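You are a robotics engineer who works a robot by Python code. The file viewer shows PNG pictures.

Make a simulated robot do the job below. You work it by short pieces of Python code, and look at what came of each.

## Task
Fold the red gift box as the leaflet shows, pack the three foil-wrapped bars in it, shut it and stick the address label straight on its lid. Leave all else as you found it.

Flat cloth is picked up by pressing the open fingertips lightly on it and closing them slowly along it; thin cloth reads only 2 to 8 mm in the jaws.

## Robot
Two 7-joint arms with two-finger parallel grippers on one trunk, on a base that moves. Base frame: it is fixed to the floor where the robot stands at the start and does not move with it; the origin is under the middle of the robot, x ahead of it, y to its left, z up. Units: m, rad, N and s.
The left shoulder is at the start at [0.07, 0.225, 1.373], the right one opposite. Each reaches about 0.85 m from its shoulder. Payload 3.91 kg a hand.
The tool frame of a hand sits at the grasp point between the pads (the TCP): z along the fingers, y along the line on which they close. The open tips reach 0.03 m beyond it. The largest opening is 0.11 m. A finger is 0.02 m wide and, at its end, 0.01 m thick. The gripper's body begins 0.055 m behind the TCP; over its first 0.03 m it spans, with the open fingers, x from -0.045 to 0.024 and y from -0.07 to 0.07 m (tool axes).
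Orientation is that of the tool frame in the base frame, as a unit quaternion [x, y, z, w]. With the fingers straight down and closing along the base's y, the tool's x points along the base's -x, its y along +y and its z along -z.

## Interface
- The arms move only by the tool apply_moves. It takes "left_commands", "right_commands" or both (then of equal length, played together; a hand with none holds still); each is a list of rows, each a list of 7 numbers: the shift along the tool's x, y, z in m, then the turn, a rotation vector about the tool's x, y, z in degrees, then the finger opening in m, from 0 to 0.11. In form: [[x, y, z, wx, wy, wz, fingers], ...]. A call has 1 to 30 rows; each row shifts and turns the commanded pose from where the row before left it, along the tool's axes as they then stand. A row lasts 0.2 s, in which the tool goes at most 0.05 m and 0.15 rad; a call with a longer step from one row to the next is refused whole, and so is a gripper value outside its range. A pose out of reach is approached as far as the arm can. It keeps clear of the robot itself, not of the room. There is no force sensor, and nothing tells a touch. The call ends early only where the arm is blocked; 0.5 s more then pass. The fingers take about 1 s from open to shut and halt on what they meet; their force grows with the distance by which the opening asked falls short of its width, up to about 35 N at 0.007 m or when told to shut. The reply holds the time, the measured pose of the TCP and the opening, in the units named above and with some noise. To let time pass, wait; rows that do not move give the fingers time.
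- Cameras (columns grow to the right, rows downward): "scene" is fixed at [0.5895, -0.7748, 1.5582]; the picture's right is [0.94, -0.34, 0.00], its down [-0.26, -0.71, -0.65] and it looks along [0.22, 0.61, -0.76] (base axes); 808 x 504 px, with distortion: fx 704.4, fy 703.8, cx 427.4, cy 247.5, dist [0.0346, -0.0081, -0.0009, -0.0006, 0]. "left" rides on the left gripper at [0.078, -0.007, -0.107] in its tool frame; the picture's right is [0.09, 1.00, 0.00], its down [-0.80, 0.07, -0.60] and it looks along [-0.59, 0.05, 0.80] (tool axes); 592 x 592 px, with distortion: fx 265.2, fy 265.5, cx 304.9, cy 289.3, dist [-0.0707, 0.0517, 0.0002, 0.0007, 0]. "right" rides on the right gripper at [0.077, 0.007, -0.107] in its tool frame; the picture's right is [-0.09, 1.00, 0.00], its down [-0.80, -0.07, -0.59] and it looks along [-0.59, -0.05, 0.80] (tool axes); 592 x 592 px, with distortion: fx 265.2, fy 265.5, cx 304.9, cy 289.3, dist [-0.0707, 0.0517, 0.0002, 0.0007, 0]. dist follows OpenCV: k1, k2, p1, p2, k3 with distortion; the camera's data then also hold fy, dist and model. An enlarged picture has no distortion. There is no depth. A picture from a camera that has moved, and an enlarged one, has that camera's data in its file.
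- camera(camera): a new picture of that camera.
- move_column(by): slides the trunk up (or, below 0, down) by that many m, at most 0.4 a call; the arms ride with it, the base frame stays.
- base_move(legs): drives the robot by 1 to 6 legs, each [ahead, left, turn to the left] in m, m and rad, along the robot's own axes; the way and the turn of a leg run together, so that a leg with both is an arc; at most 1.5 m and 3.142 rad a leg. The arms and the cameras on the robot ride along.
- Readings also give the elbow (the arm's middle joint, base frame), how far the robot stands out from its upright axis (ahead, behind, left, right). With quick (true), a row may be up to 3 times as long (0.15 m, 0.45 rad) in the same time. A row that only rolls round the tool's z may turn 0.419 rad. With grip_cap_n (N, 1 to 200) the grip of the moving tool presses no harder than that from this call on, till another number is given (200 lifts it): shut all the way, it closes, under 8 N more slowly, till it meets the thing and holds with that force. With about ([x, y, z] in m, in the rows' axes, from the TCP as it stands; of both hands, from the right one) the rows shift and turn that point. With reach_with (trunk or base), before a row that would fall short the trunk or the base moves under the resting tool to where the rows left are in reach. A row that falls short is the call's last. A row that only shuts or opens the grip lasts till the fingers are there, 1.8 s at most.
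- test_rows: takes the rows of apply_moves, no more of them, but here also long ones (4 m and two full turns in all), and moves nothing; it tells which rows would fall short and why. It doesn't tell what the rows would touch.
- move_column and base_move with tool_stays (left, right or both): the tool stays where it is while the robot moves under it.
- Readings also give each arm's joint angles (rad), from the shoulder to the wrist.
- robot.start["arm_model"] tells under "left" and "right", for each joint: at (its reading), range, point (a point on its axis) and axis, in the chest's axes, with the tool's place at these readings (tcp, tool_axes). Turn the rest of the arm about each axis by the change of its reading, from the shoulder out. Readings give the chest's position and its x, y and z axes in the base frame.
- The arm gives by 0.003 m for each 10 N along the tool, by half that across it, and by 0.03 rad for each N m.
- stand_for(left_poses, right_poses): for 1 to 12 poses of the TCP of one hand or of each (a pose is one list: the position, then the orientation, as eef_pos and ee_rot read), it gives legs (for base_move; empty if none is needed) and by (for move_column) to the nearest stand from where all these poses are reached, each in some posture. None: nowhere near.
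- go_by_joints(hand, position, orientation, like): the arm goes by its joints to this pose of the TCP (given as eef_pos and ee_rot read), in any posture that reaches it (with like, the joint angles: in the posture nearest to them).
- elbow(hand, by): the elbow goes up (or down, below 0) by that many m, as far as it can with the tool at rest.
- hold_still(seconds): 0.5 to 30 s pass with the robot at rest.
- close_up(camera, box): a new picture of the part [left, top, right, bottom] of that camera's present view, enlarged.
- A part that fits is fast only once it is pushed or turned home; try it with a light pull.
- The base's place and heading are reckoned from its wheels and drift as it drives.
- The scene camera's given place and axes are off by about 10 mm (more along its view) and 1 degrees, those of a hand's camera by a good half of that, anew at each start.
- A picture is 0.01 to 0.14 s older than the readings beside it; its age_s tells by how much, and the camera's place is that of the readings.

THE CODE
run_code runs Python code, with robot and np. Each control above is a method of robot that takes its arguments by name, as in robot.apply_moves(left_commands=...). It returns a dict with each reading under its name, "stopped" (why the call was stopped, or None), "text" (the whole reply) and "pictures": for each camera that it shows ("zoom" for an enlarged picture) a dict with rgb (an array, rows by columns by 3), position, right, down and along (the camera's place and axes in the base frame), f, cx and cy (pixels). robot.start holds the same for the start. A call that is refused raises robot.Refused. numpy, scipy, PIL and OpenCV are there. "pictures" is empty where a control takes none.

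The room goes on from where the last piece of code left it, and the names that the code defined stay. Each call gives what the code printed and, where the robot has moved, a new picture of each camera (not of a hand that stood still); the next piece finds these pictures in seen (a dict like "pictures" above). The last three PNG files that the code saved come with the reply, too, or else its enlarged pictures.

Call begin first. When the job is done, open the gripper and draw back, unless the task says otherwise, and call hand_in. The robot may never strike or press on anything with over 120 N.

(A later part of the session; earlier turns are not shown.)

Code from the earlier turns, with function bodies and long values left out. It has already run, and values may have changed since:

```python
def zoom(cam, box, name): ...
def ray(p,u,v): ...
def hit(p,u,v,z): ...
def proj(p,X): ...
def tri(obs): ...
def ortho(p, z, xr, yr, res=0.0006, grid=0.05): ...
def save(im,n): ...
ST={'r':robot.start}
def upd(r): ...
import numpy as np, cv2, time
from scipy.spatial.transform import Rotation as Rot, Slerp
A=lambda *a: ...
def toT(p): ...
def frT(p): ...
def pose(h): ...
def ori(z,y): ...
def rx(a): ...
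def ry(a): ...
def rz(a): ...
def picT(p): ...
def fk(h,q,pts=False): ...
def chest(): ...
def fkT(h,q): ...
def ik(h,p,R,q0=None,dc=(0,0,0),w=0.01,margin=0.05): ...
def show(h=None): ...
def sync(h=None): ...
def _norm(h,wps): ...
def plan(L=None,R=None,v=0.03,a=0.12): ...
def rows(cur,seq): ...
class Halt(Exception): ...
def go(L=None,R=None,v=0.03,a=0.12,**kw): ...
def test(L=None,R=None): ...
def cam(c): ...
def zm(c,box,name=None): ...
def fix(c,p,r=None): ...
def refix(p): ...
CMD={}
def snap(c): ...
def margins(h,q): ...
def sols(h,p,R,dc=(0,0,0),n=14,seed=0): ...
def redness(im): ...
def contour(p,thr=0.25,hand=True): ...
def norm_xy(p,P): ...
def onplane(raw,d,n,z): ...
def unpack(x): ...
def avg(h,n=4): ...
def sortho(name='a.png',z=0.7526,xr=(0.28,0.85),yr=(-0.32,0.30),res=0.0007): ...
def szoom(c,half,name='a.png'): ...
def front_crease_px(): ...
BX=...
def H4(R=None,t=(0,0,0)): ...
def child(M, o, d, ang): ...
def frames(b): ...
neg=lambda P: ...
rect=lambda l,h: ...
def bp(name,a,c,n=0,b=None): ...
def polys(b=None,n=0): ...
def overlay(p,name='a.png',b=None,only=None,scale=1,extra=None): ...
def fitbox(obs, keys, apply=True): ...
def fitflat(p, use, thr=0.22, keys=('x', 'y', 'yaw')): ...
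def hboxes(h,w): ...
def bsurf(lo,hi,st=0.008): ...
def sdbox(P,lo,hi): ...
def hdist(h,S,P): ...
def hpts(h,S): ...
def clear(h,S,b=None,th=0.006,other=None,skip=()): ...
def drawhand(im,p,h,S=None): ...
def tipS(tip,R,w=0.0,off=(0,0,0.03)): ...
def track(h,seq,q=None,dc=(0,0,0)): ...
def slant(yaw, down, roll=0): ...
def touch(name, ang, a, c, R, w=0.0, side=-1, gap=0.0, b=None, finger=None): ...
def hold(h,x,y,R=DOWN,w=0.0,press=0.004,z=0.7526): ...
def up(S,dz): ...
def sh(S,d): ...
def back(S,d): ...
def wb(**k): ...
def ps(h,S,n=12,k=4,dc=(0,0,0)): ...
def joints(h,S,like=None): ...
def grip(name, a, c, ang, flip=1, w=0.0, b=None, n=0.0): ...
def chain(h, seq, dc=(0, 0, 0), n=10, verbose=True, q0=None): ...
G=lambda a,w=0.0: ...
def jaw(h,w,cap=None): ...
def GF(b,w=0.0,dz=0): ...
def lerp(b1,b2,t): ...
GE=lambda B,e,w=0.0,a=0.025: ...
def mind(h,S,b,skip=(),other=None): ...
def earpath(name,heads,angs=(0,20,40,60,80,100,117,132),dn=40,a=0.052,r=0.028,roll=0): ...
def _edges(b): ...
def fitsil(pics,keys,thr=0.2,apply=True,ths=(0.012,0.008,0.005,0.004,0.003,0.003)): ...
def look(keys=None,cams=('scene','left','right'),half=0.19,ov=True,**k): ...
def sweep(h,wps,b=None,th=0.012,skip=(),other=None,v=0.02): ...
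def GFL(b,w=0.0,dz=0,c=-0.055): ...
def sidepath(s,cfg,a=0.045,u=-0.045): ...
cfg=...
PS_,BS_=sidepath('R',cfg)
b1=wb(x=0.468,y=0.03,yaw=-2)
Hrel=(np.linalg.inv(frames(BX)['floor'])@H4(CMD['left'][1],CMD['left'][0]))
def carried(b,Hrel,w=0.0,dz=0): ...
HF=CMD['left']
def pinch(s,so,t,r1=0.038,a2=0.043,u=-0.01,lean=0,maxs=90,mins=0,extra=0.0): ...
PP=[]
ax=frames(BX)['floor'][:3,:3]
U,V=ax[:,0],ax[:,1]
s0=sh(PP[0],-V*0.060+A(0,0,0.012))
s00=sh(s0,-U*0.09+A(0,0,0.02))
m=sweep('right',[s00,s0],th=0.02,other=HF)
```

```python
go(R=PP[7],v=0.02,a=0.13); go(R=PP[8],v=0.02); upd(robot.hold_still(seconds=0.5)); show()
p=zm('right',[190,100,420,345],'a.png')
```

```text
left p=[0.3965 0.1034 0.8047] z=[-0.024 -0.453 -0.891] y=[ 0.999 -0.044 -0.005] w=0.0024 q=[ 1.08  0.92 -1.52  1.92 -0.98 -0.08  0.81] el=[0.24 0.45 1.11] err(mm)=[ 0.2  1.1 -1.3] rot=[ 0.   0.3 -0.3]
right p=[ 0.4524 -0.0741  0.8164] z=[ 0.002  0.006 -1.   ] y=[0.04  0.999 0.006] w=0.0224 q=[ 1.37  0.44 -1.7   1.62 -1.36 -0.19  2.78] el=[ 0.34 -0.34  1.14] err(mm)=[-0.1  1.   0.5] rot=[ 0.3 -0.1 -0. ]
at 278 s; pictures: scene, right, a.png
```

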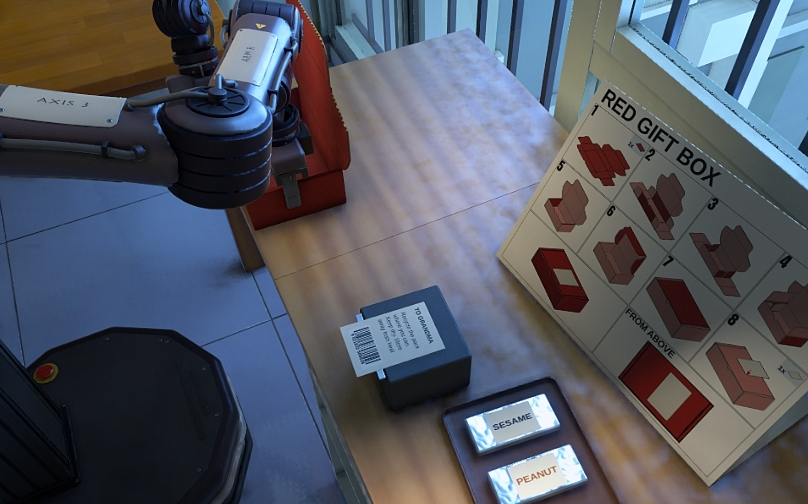

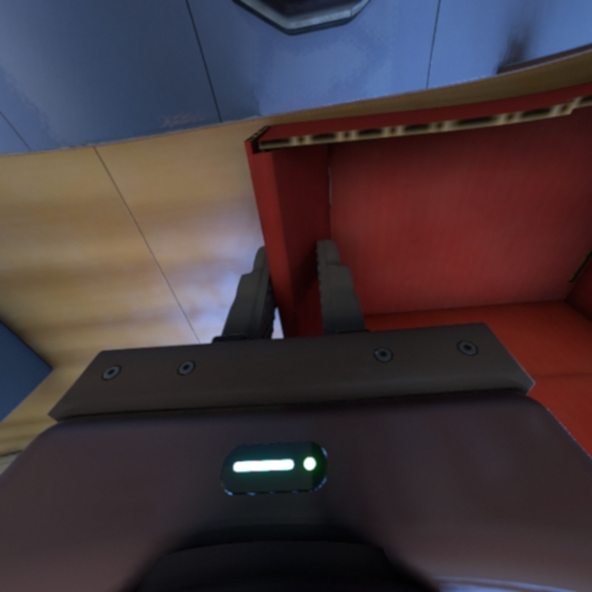

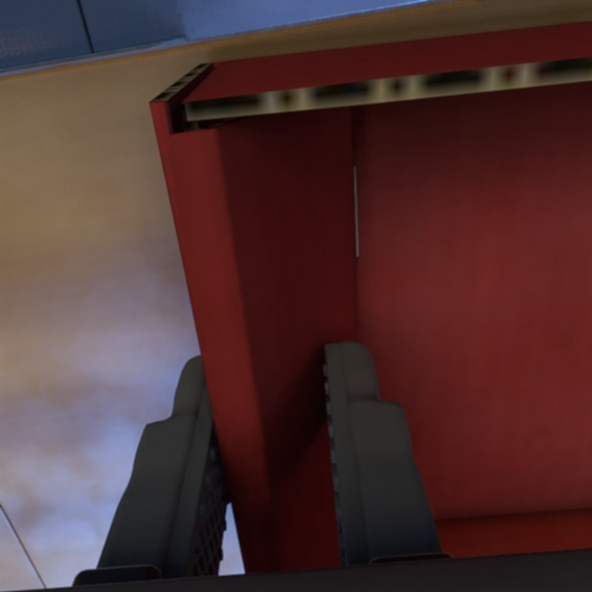

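```python
S=PP[9]; go(R=((PP[8][0]+S[0])/2,S[1],0.016),v=0.02); upd(robot.hold_still(seconds=0.5)); show('right')
p1=zm('right',[190,100,420,345])
go(R=(S[0],S[1],0.009),v=0.02); upd(robot.hold_still(seconds=0.8)); show()
p2=zm('right',[190,100,420,345]); save(np.hstack([p1['rgb'],p2['rgb']]),'a.png')
```

```text
right p=[ 0.4537 -0.0767  0.818 ] z=[ 0.003  0.014 -1.   ] y=[0.04  0.999 0.014] w=0.0188 q=[ 1.38  0.45 -1.72  1.62 -1.33 -0.18  2.77] el=[ 0.34 -0.34  1.15] err(mm)=[1.3 1.  2.8] rot=[ 0.8 -0.2 -0. ]
left p=[0.3954 0.1027 0.8042] z=[-0.022 -0.453 -0.891] y=[ 0.999 -0.044 -0.002] w=0.0024 q=[ 1.07  0.92 -1.52  1.91 -0.97 -0.08  0.8 ] el=[0.24 0.45 1.11] err(mm)=[-0.9  0.4 -1.8] rot=[ 0.   0.1 -0.3]
right p=[ 0.4522 -0.0772  0.8163] z=[ 0.002  0.026 -1.   ] y=[0.044 0.999 0.026] w=0.0170 q=[ 1.38  0.47 -1.71  1.63 -1.32 -0.18  2.77] el=[ 0.34 -0.34  1.15] err(mm)=[-0.1  3.   1.8] rot=[ 1.5 -0.1 -0.3]
at 281 s; pictures: scene, right, a.png
```

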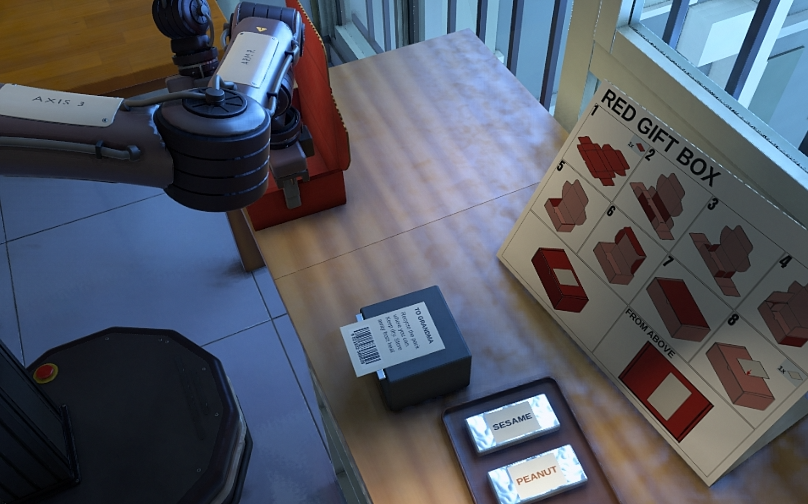

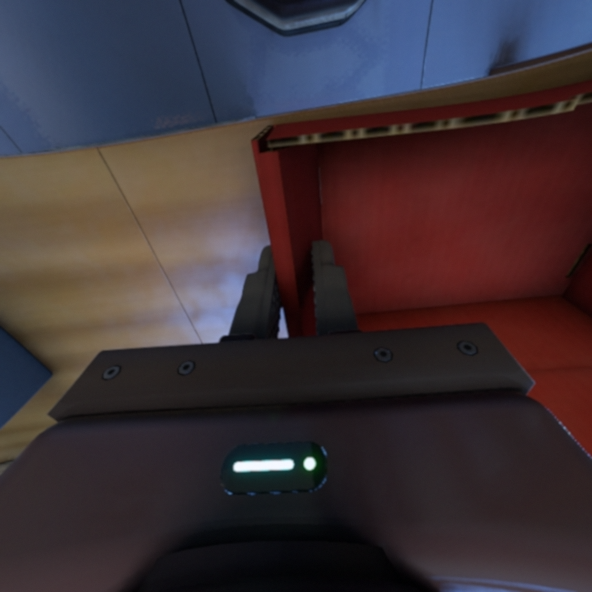

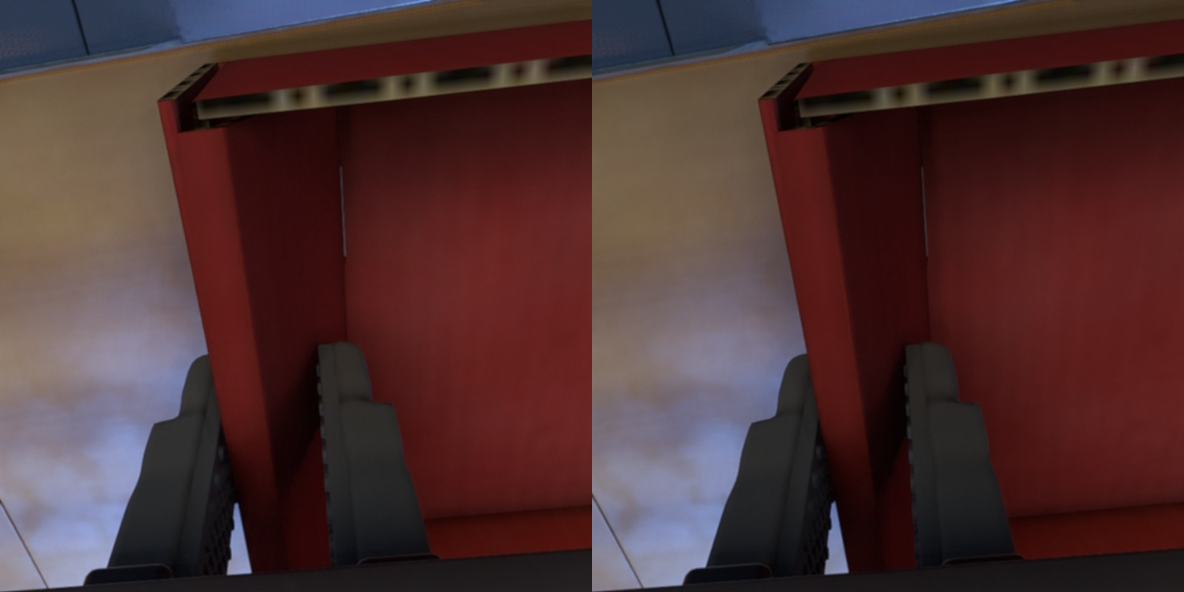

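```python
Fm=frames(BX)['floor']; inv=lambda X:(np.linalg.inv(Fm)@np.r_[X,1])[:3]
print('bead',inv(hit(p2,331,166,0.754)),inv(hit(p2,335,256,0.754)))
S1=(S[0]+V*0.007,S[1],0.026)
go(R=S1,v=0.02); upd(robot.hold_still(seconds=0.5)); show('right')
go(R=up(S1,-0.021),v=0.007); show('right')
go(R=(S[0]+V*0.003+A(0,0,-0.021),S[1],0.012),v=0.02); upd(robot.hold_still(seconds=0.8)); show('right')
p1=zm('right',[190,100,420,345])
go(R=(S[0]+A(0,0,-0.021),S[1],0.004),v=0.02); upd(robot.hold_still(seconds=0.8)); show()
p2=zm('right',[190,100,420,345]); save(np.hstack([p1['rgb'],p2['rgb']]),'a.png')
```

```text
bead [-0.0483 -0.0924  0.0027] [-0.0252 -0.0928  0.0027]
right p=[ 0.4543 -0.0716  0.8153] z=[-0.002 -0.002 -1.   ] y=[ 0.044  0.999 -0.002] w=0.0261 q=[ 1.38  0.43 -1.72  1.6  -1.34 -0.18  2.78] el=[ 0.35 -0.33  1.15] err(mm)=[1.7 1.7 0.8] rot=[-0.1  0.1 -0.3]
right p=[ 0.4538 -0.0721  0.7969] z=[ 0.002  0.006 -1.   ] y=[0.04  0.999 0.006] w=0.0266 q=[ 1.37  0.42 -1.76  1.58 -1.29 -0.19  2.76] el=[ 0.35 -0.33  1.14] err(mm)=[1.2 1.2 3.4] rot=[ 0.3 -0.1 -0. ]
right p=[ 0.4526 -0.0758  0.7965] z=[ 0.001  0.016 -1.   ] y=[0.038 0.999 0.016] w=0.0169 q=[ 1.36  0.44 -1.76  1.59 -1.28 -0.19  2.75] el=[ 0.34 -0.33  1.14] err(mm)=[0.2 1.5 3. ] rot=[ 0.9 -0.1  0.1]
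left p=[0.3967 0.1017 0.8035] z=[-0.02  -0.452 -0.892] y=[ 0.999 -0.043 -0.   ] w=0.0024 q=[ 1.08  0.92 -1.52  1.92 -0.97 -0.08  0.81] el=[0.24 0.45 1.11] err(mm)=[ 0.4 -0.7 -2.5] rot=[ 0.1  0.  -0.3]
right p=[ 0.4534 -0.0789  0.7962] z=[ 0.     0.002 -1.   ] y=[0.042 0.999 0.002] w=0.0088 q=[ 1.37  0.44 -1.76  1.59 -1.29 -0.19  2.75] el=[ 0.34 -0.33  1.14] err(mm)=[1.1 1.4 2.7] rot=[ 0.1 -0.  -0.2]
at 288 s; pictures: scene, right, a.png
```

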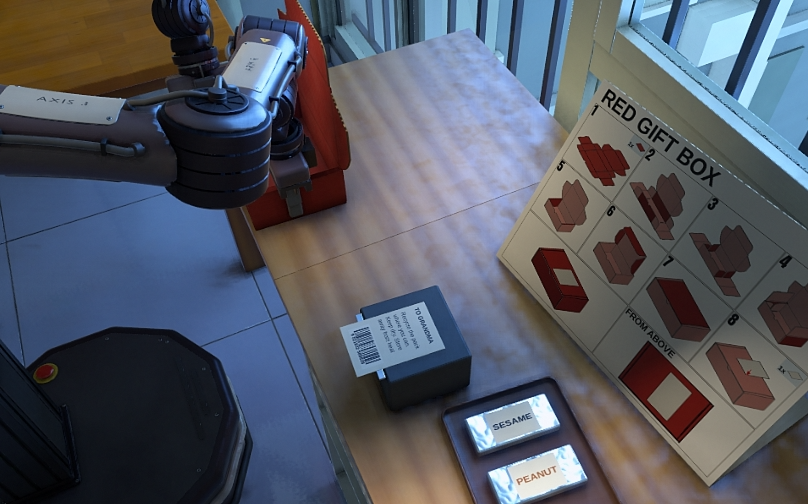

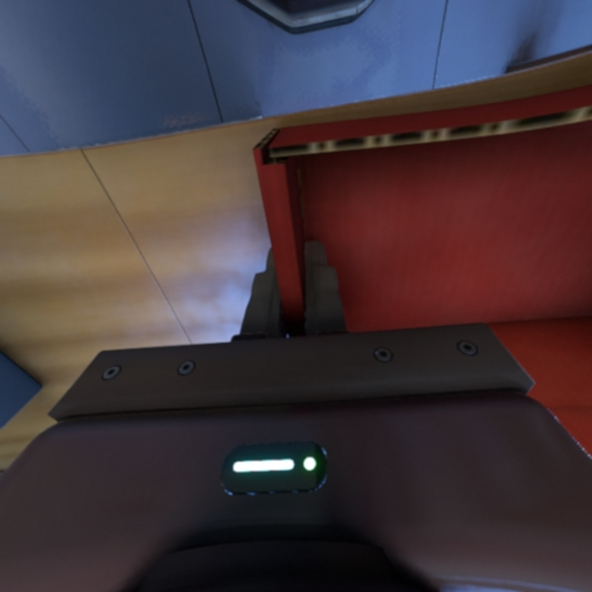

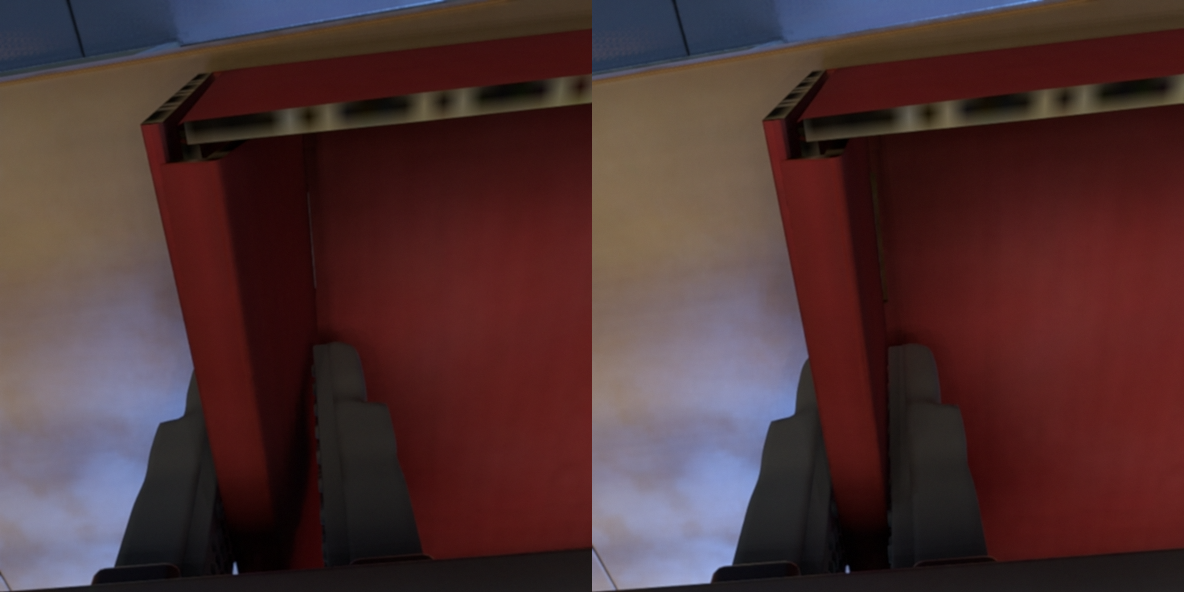

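```python
jaw('right',0.016); upd(robot.hold_still(seconds=0.5)); jaw('right',0.04); upd(robot.hold_still(seconds=1))
p1=zm('right',[190,100,420,345])
go(R=up(CMD['right'],0.075),v=0.02); 
p2=zm('right',[190,100,420,345]); save(np.hstack([p1['rgb'],p2['rgb']]),'a.png')
BX.update(sR=90,hR=90,iR=90)
```

```text
at 292 s; pictures: scene, right, a.png
```

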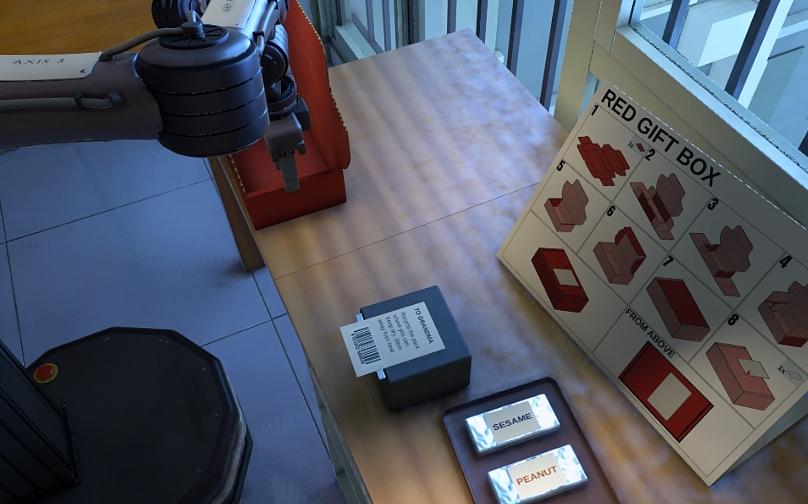

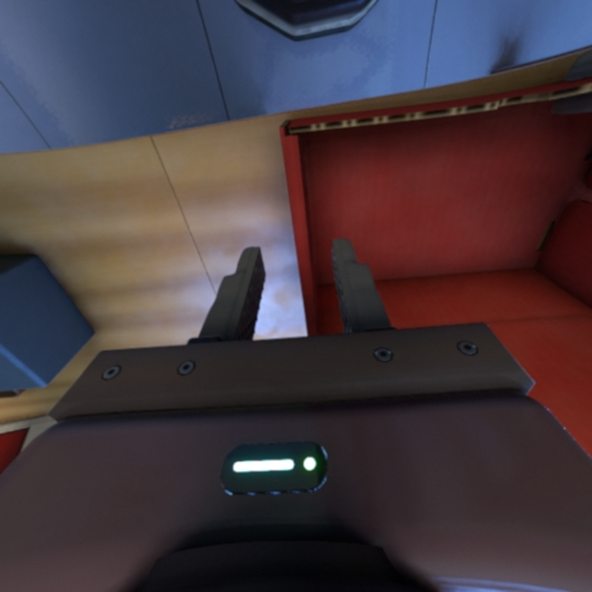

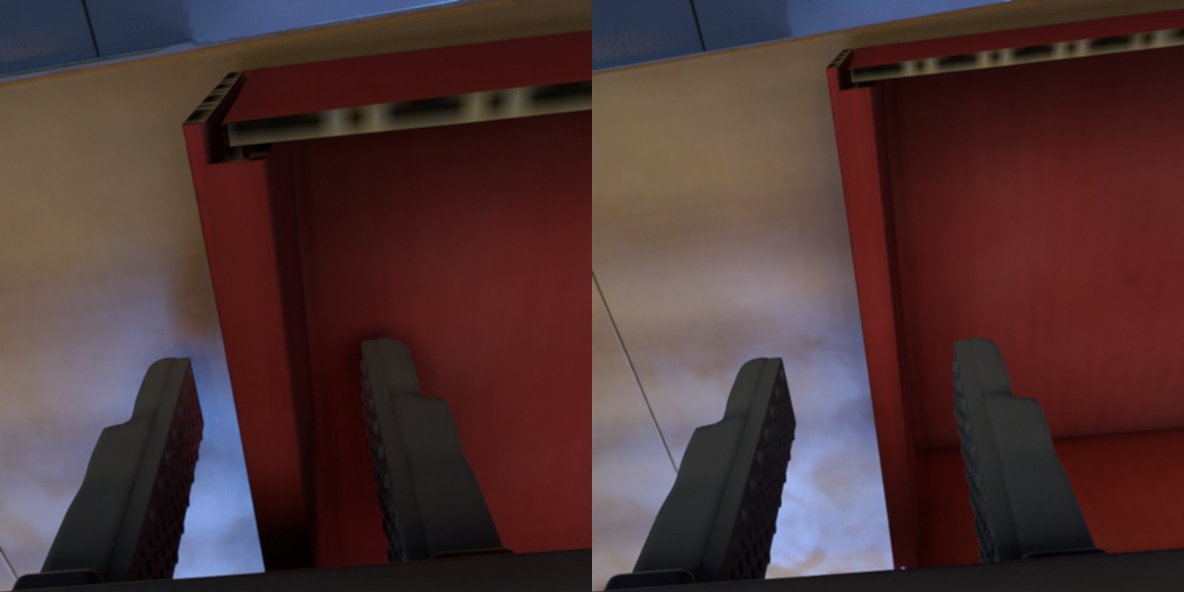

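```python
jaw('left',0.035)
go(L=[back(CMD['left'],0.075),(A(0.34,0.25,0.90),slant(-50,45,-45),0.0)])
def GF(b,w=0.0,dz=0,c=0.055): return up(grip('F',0.028,c,-27,-1,w,b=b),dz)
go(R=(A(0.40,-0.12,0.90),slant(40,70,0),0.035))
P=look(['x','y','yaw','B'],ov=False)
G0=GF(BX,0.035); m=sweep('right',[back(G0,0.08),G0],th=0.015)
go(R=back(G0,0.08)); go(R=G0,v=0.015); print(jaw('right',0.0))
Hrel=(np.linalg.inv(frames(BX)['floor'])@H4(CMD['right'][1],CMD['right'][0]))
b1=wb(x=0.473,y=-0.02,yaw=20)
for t in (0.3,0.6,1): print(clear('left',CMD['left'],lerp(BX,b1,t),th=0.03))
go(R=[carried(lerp(BX,b1,t),Hrel,dz=0.001) for t in (0,0.33,0.66,1)]+[carried(b1,Hrel)],v=0.012,a=0.07); BX.update(b1); HF=CMD['right']
P=look(['x','y','yaw','B'],cams=('scene','left'))
```

```text
{'x': 0.4669, 'y': 0.0322, 'yaw': -2.1, 'B': 89.9} n [252, 297, 214] rms 0.98
sweep right 10 []
0.0027
[]
[]
[]
{'x': 0.4733, 'y': -0.0194, 'yaw': 19.5, 'B': 89.9} n [198, 346] rms 1.07
at 307 s; pictures: scene, right, left, a.png
```

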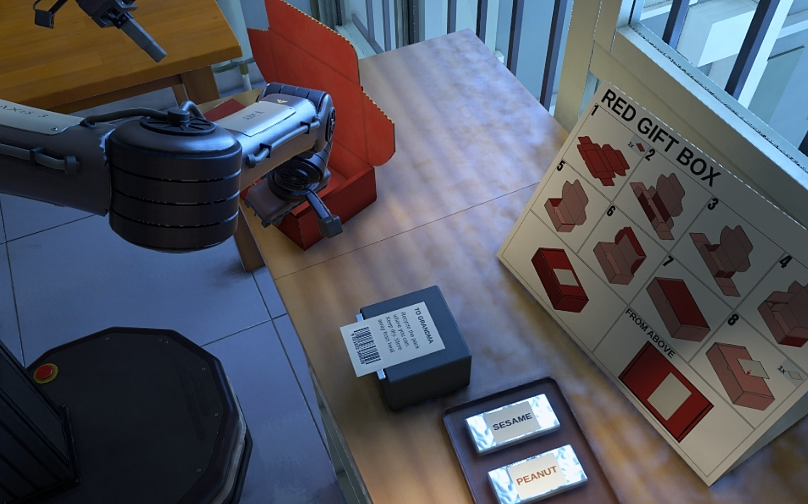

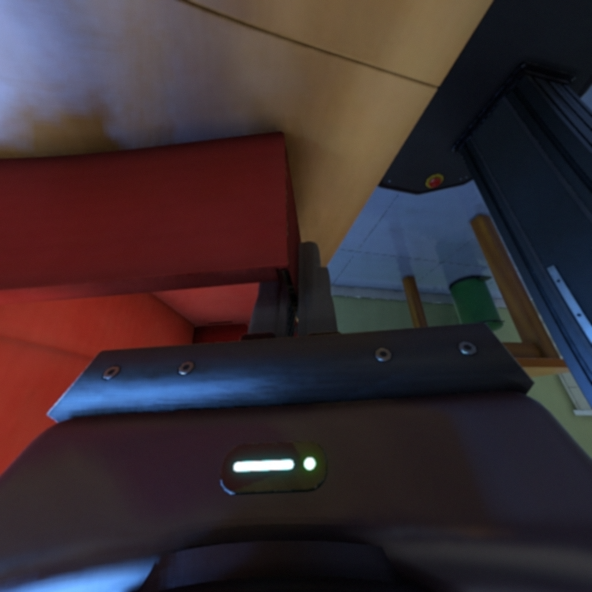

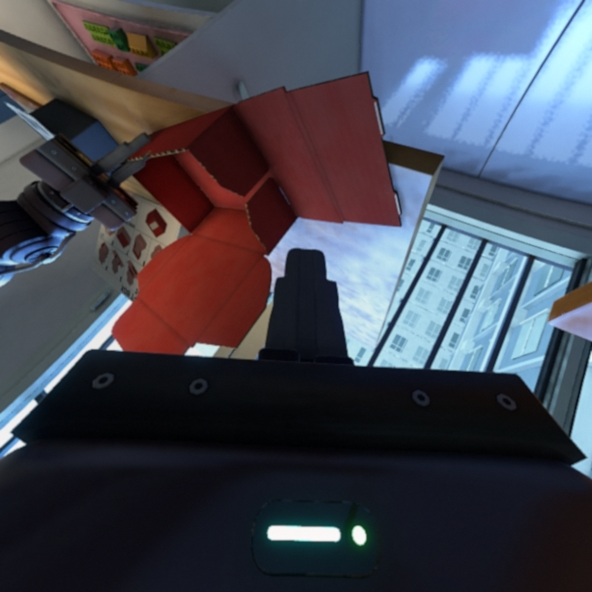

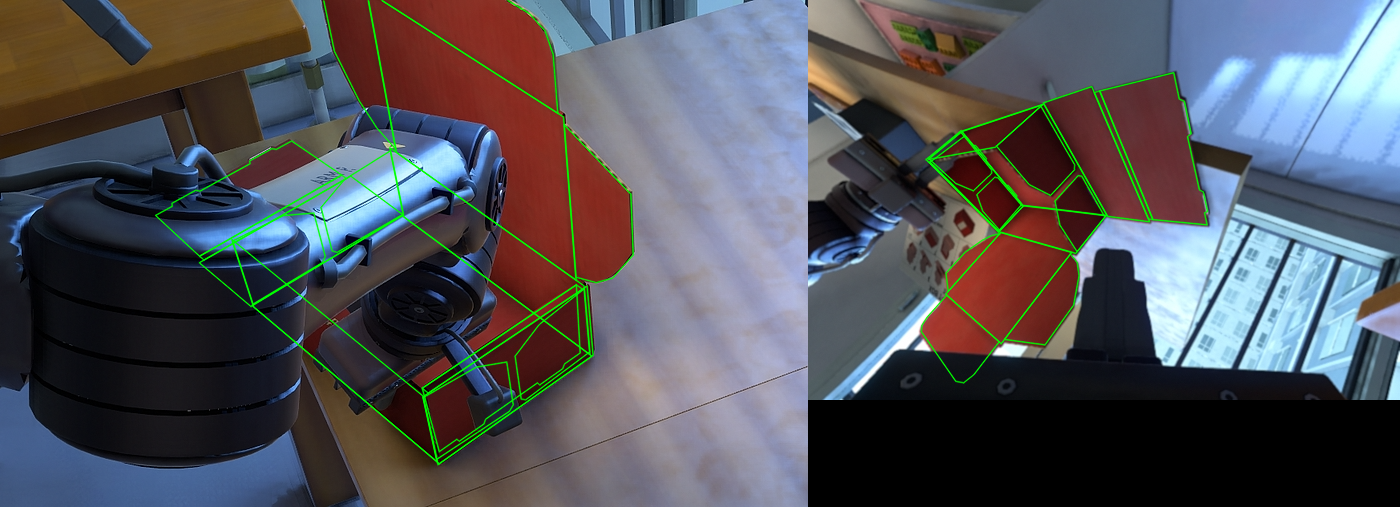

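```python
cfgL=cfg[:7]+[(89,27,82,48,-0.027),(89,39,85,54,-0.025),(89,50,87,58,-0.025)]
PS_,BS_=sidepath('L',cfgL)
for s,b,c in zip(PS_,BS_,cfgL): print(c,np.round(s[0],3),clear('left',s,b,th=0.012,other=HF))
hd=rz(BX['yaw']-60).apply([1,0,0]); s0=up(PS_[0],-0.028); s00=sh(s0,-hd*0.055); s000=up(s00,0.07)
m=sweep('left',[s000,s00,s0],th=0.015)
if m>4:
    go(L=[s000,s00]); go(L=s0,v=0.02); show('left')
    go(L=PS_[:7],v=0.012); go(L=PS_[7:],v=0.008,a=0.07); show()
    p=zm('left',[130,90,470,345],'b.png')
    go(L=[PS_[8],PS_[7],PS_[6],PS_[5],back(PS_[5],0.05),(A(0.33,0.225,0.88),slant(-50,35,-90))],v=0.015)
    BX.update(sL=63,hL=25,iL=25)
    b1=wb(x=0.468,y=-0.025,yaw=2)
    go(R=[carried(lerp(BX,b1,t),Hrel,dz=0.001) for t in (0,0.33,0.66,1)]+[carried(b1,Hrel)],v=0.012,a=0.07); BX.update(b1); HF=CMD['right']
    P=look(['x','y','yaw','B','sL','iL'],cams=('scene','left'))
```

```text
(0, 0, 60, 22, -0.048) [0.328 0.207 0.752] ['tipM-iL -6']
(12, 3, 60, 22, -0.048) [0.328 0.207 0.781] ['finM-iL -4']
(25, 7, 62, 22, -0.047) [0.332 0.199 0.814] ['tipM-iL 0']
(42, 10, 65, 25, -0.045) [0.344 0.178 0.851] ['tipM-iL 1']
(60, 12, 70, 30, -0.04) [0.363 0.145 0.878] ['tipM-iL 2']
(76, 13, 75, 35, -0.035) [0.383 0.112 0.89 ] ['tipM-iL 1']
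(89, 15, 80, 42, -0.03) [0.402 0.082 0.891] ['tipM-iL 0']
(89, 27, 82, 48, -0.027) [0.412 0.064 0.88 ] ['tipP-iL 0']
(89, 39, 85, 54, -0.025) [0.419 0.054 0.868] ['tipP-iL 0']
(89, 50, 87, 58, -0.025) [0.422 0.049 0.853] ['tipP-iL 1']
sweep left 14 [(8.0, 'wrist-table2', 10), (7.0, 'finM-iL', 13)]
left p=[0.3262 0.2065 0.723 ] z=[ 0.703 -0.603 -0.377] y=[-0.287  0.245 -0.926] w=0.0000 q=[ 0.56  1.15 -2.06  1.76  0.88  0.15  2.46] el=[0.14 0.49 1.08] err(mm)=[-1.3 -0.5 -1. ] rot=[ 0.1  0.1 -0.1]
left p=[0.42   0.0474 0.8521] z=[ 0.2   -0.491 -0.848] y=[-0.322  0.784 -0.53 ] w=0.0000 q=[ 1.29  0.87 -1.7   2.05 -0.76 -0.26  2.94] el=[0.27 0.44 1.14] err(mm)=[-1.7 -1.4 -1.2] rot=[-0.1  0.1 -0.2]
right p=[ 0.4289 -0.1115  0.807 ] z=[-0.147  0.427 -0.892] y=[-0.944 -0.331 -0.003] w=0.0027 q=[ 1.54  0.76 -2.05  1.74 -0.79  0.27  0.65] el=[ 0.3  -0.42  1.19] err(mm)=[ 1.8 -1.8  1. ] rot=[-0.1 -0.2 -0.7]
{'x': 0.4673, 'y': -0.0234, 'yaw': 2.5, 'B': 89.9, 'sL': 60.2, 'iL': 29.6} n [207, 206] rms 1.03
at 324 s; pictures: scene, right, left, b.png, a.png
```

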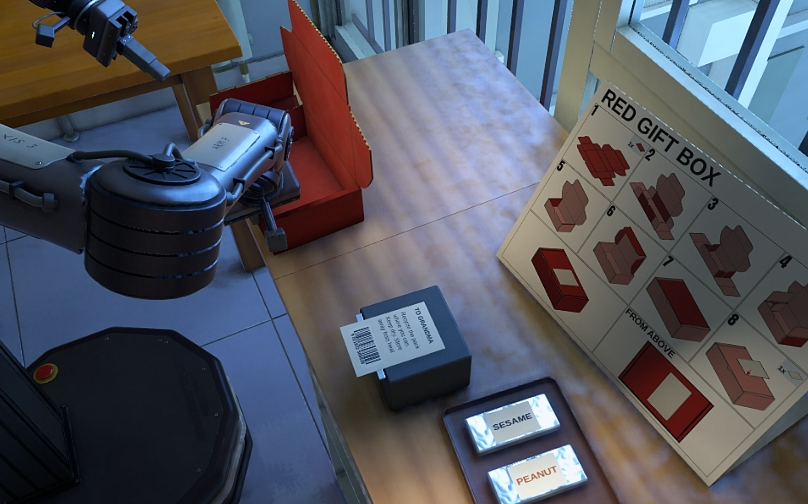

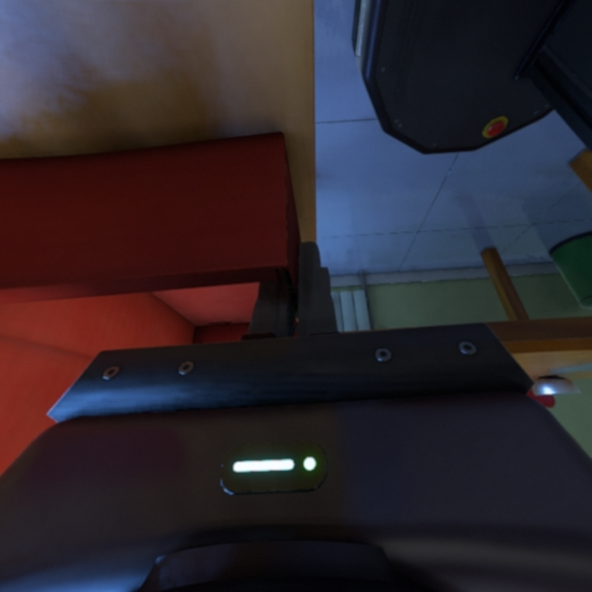

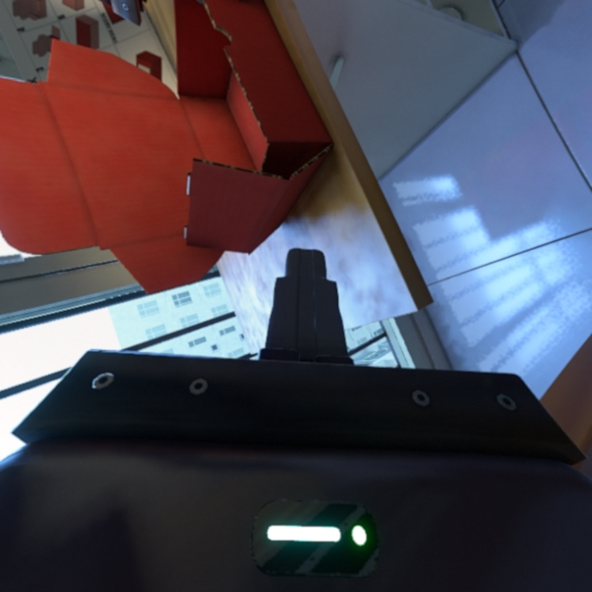

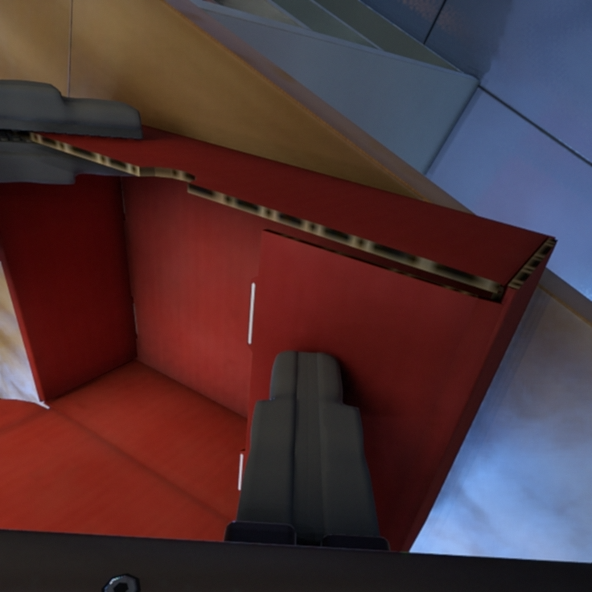

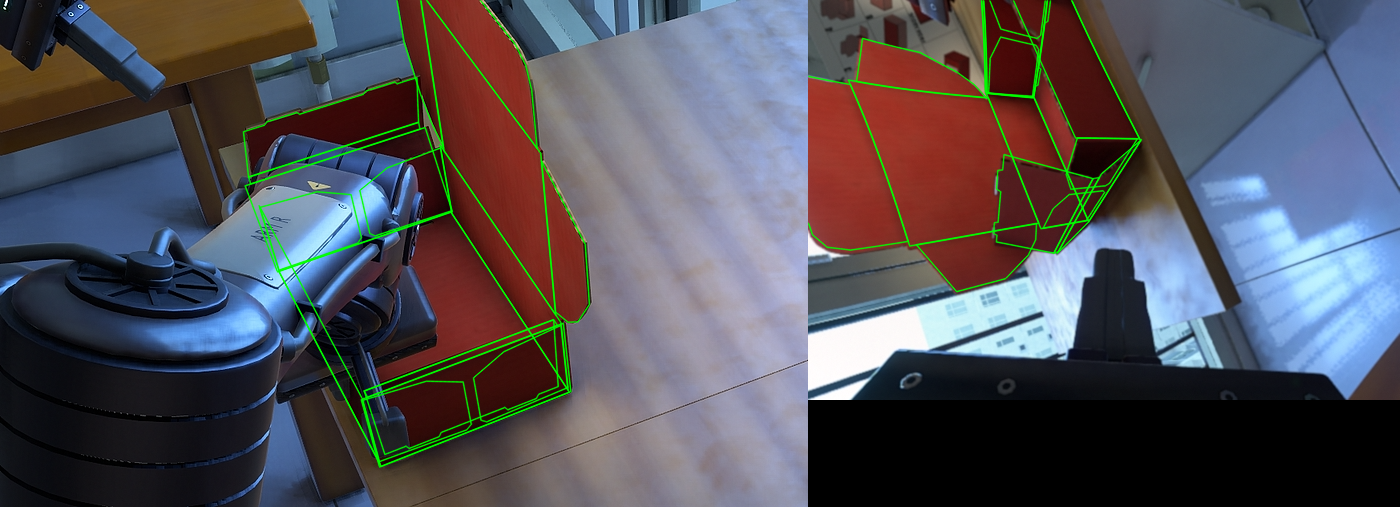

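```python
ax=frames(BX)['floor'][:3,:3]; U,V=ax[:,0],ax[:,1]
PP=[pinch('L',so,t)[0] for so,t in ((89,50),(89,65),(89,80),(90,95),(90,110),(90,125),(90,140),(90,155))]
PL=[pinch('L',90,t,r1=0.014,a2=0.062)[0] for t in (164,172,180)]
for S in PL: print(S[0],S[2])
s0=sh(PP[0],V*0.062+A(0,0,0.012)); s00=sh(s0,-U*0.09+A(0,0,0.02))
m=sweep('left',[s00,s0],th=0.02,other=HF)
if m>4:
    go(L=[s00,s0],v=0.025)
    go(L=PP[0],v=0.01); go(L=PP[1:],v=0.008,a=0.09); show()
    go(L=PL[0],v=0.007); upd(robot.hold_still(seconds=0.5)); show('left')
    p1=zm('left',[190,100,420,345],'a.png')
```

```text
[0.4528 0.0794 0.7951] 0.028625538916913794
[0.4526 0.0835 0.7938] 0.020287595564940992
[0.4524 0.0878 0.7931] 0.011700000000000032
sweep left 10 [(14.0, 'tipM-iL', 9)]
left p=[0.4524 0.0773 0.8198] z=[-0.004  0.006 -1.   ] y=[-0.042  0.999  0.006] w=0.0290 q=[ 1.52  0.42 -1.88  1.65 -1.25 -0.08  2.84] el=[0.35 0.33 1.18] err(mm)=[-0.4 -1.6  2. ] rot=[ 0.4  0.2 -0.1]
right p=[ 0.3966 -0.098   0.8077] z=[-0.009  0.452 -0.892] y=[-1.    -0.031 -0.005] w=0.0027 q=[ 1.49  0.87 -2.02  1.96 -0.72  0.02  0.97] el=[ 0.28 -0.44  1.17] err(mm)=[-0.  -1.8  1.7] rot=[-0.1 -0.3 -0.2]
left p=[0.454  0.0781 0.7943] z=[-0.006  0.002 -1.   ] y=[-0.038  0.999  0.002] w=0.0397 q=[ 1.47  0.4  -1.9   1.6  -1.21 -0.1   2.8 ] el=[0.35 0.33 1.16] err(mm)=[ 1.2 -1.3 -0.8] rot=[ 0.1  0.3 -0.4]
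at 334 s; pictures: scene, left, a.png
```

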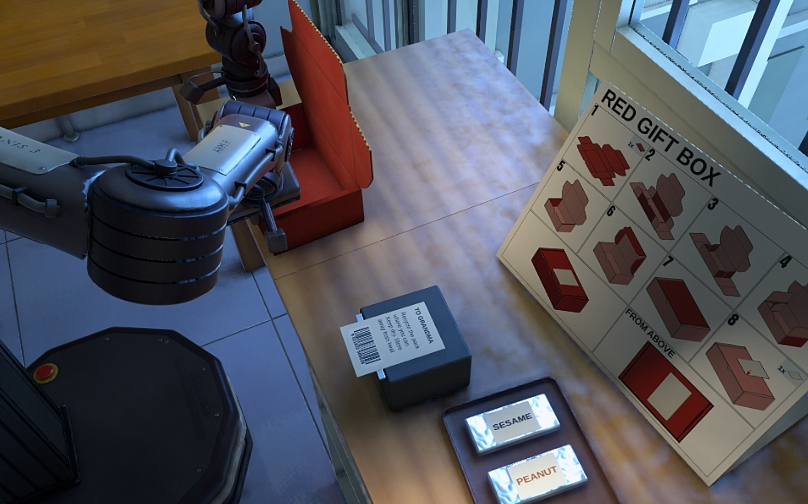

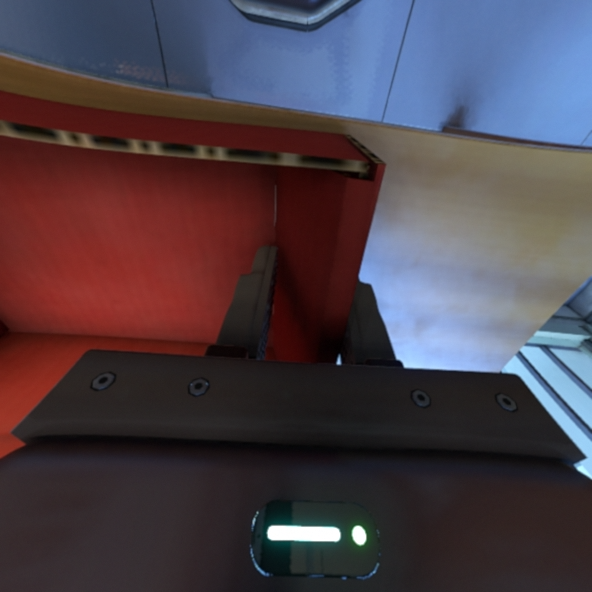

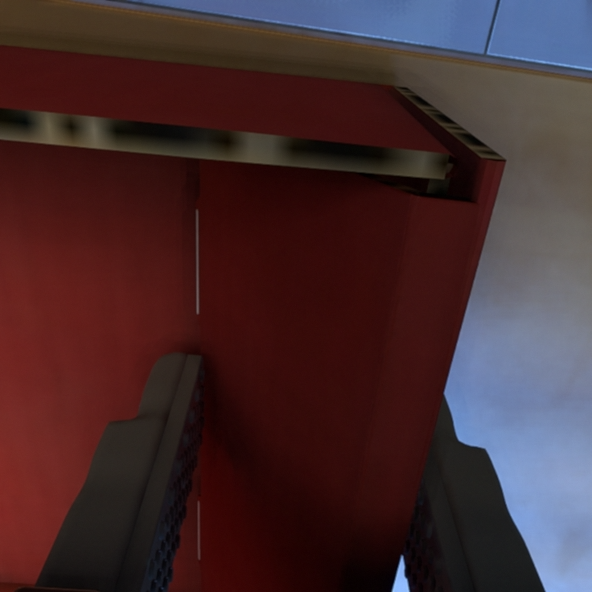

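```python
go(L=(PL[0][0]+V*0.001,PL[0][1],0.024)); upd(robot.hold_still(seconds=0.8)); show('left')
go(L=(PL[1][0]+V*0.001,PL[1][1],0.012)); upd(robot.hold_still(seconds=0.8)); show('left')
p1=zm('left',[190,100,420,345])
go(L=(PL[2][0],PL[2][1],0.004)); upd(robot.hold_still(seconds=0.8)); show()
p2=zm('left',[190,100,420,345]); save(np.hstack([p1['rgb'],p2['rgb']]),'a.png')
```

```text
left p=[0.4538 0.0791 0.7945] z=[-0.004 -0.008 -1.   ] y=[-0.042  0.999 -0.008] w=0.0259 q=[ 1.47  0.42 -1.9   1.61 -1.2  -0.1   2.8 ] el=[0.35 0.33 1.16] err(mm)=[ 1.  -1.3 -0.6] rot=[-0.5  0.2 -0.1]
left p=[0.4533 0.0846 0.7956] z=[ 0.002 -0.008 -1.   ] y=[-0.038  0.999 -0.008] w=0.0158 q=[ 1.47  0.43 -1.9   1.62 -1.2  -0.11  2.79] el=[0.35 0.33 1.17] err(mm)=[0.8 0.  1.8] rot=[-0.5 -0.1 -0.4]
left p=[0.4536 0.0885 0.7944] z=[ 0.002  0.006 -1.   ] y=[-0.038  0.999  0.006] w=0.0094 q=[ 1.47  0.43 -1.9   1.62 -1.21 -0.11  2.79] el=[0.35 0.33 1.17] err(mm)=[1.2 0.6 1.3] rot=[ 0.3 -0.1 -0.4]
right p=[ 0.3963 -0.0994  0.8077] z=[-0.007  0.454 -0.891] y=[-0.999 -0.032 -0.008] w=0.0027 q=[ 1.49  0.88 -2.02  1.96 -0.71  0.02  0.96] el=[ 0.27 -0.44  1.17] err(mm)=[-0.4 -3.2  1.7] rot=[ 0.  -0.5 -0.2]
at 339 s; pictures: scene, left, a.png
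```

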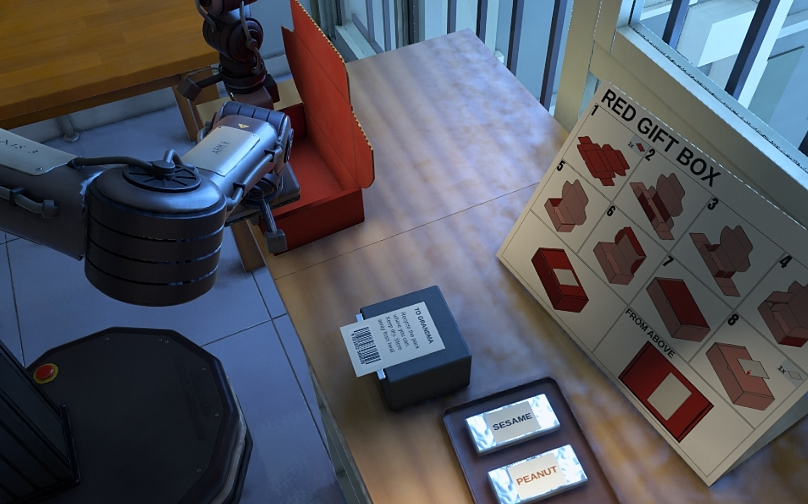

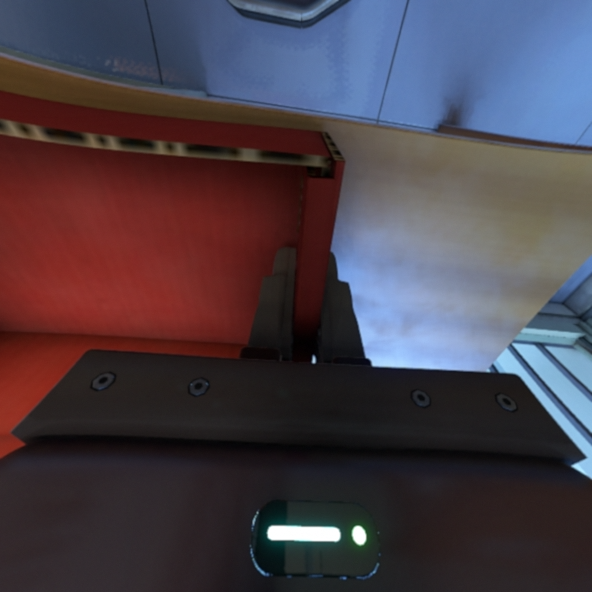

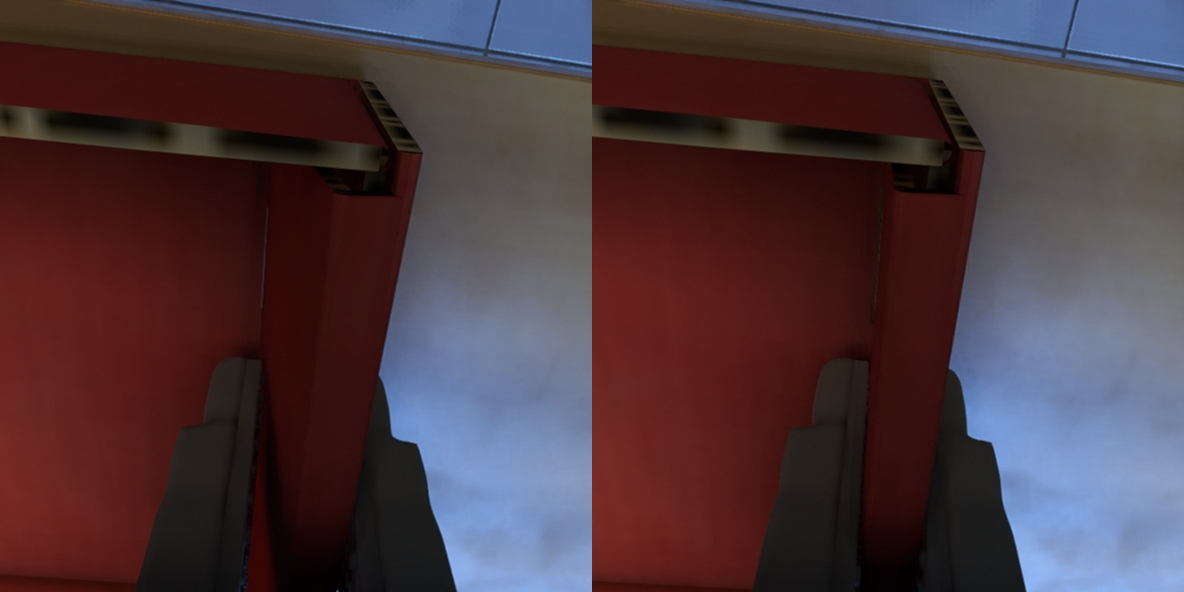

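```python
jaw('left',0.016); upd(robot.hold_still(seconds=0.5)); jaw('left',0.04); upd(robot.hold_still(seconds=1))
go(L=up(CMD['left'],0.075),v=0.02); BX.update(sL=90,hL=90,iL=90)
jaw('right',0.035); go(R=back(CMD['right'],0.08),L=(A(0.42,0.17,0.90),slant(-60,55,-20)))
go(R=(A(0.40,-0.20,0.89),slant(60,50,20)))
P=look(['x','y','yaw','B','lid'])
p1=zm('left',[100,20,400,300]); p2=zm('right',[200,20,500,300]); save(np.hstack([p1['rgb'],p2['rgb']]),'b.png')
```

```text
{'x': 0.4682, 'y': -0.0245, 'yaw': 2.0, 'B': 89.5, 'lid': -1.1} n [255, 222, 198] rms 1.46
at 350 s; pictures: scene, right, left, a.png, b.png
```

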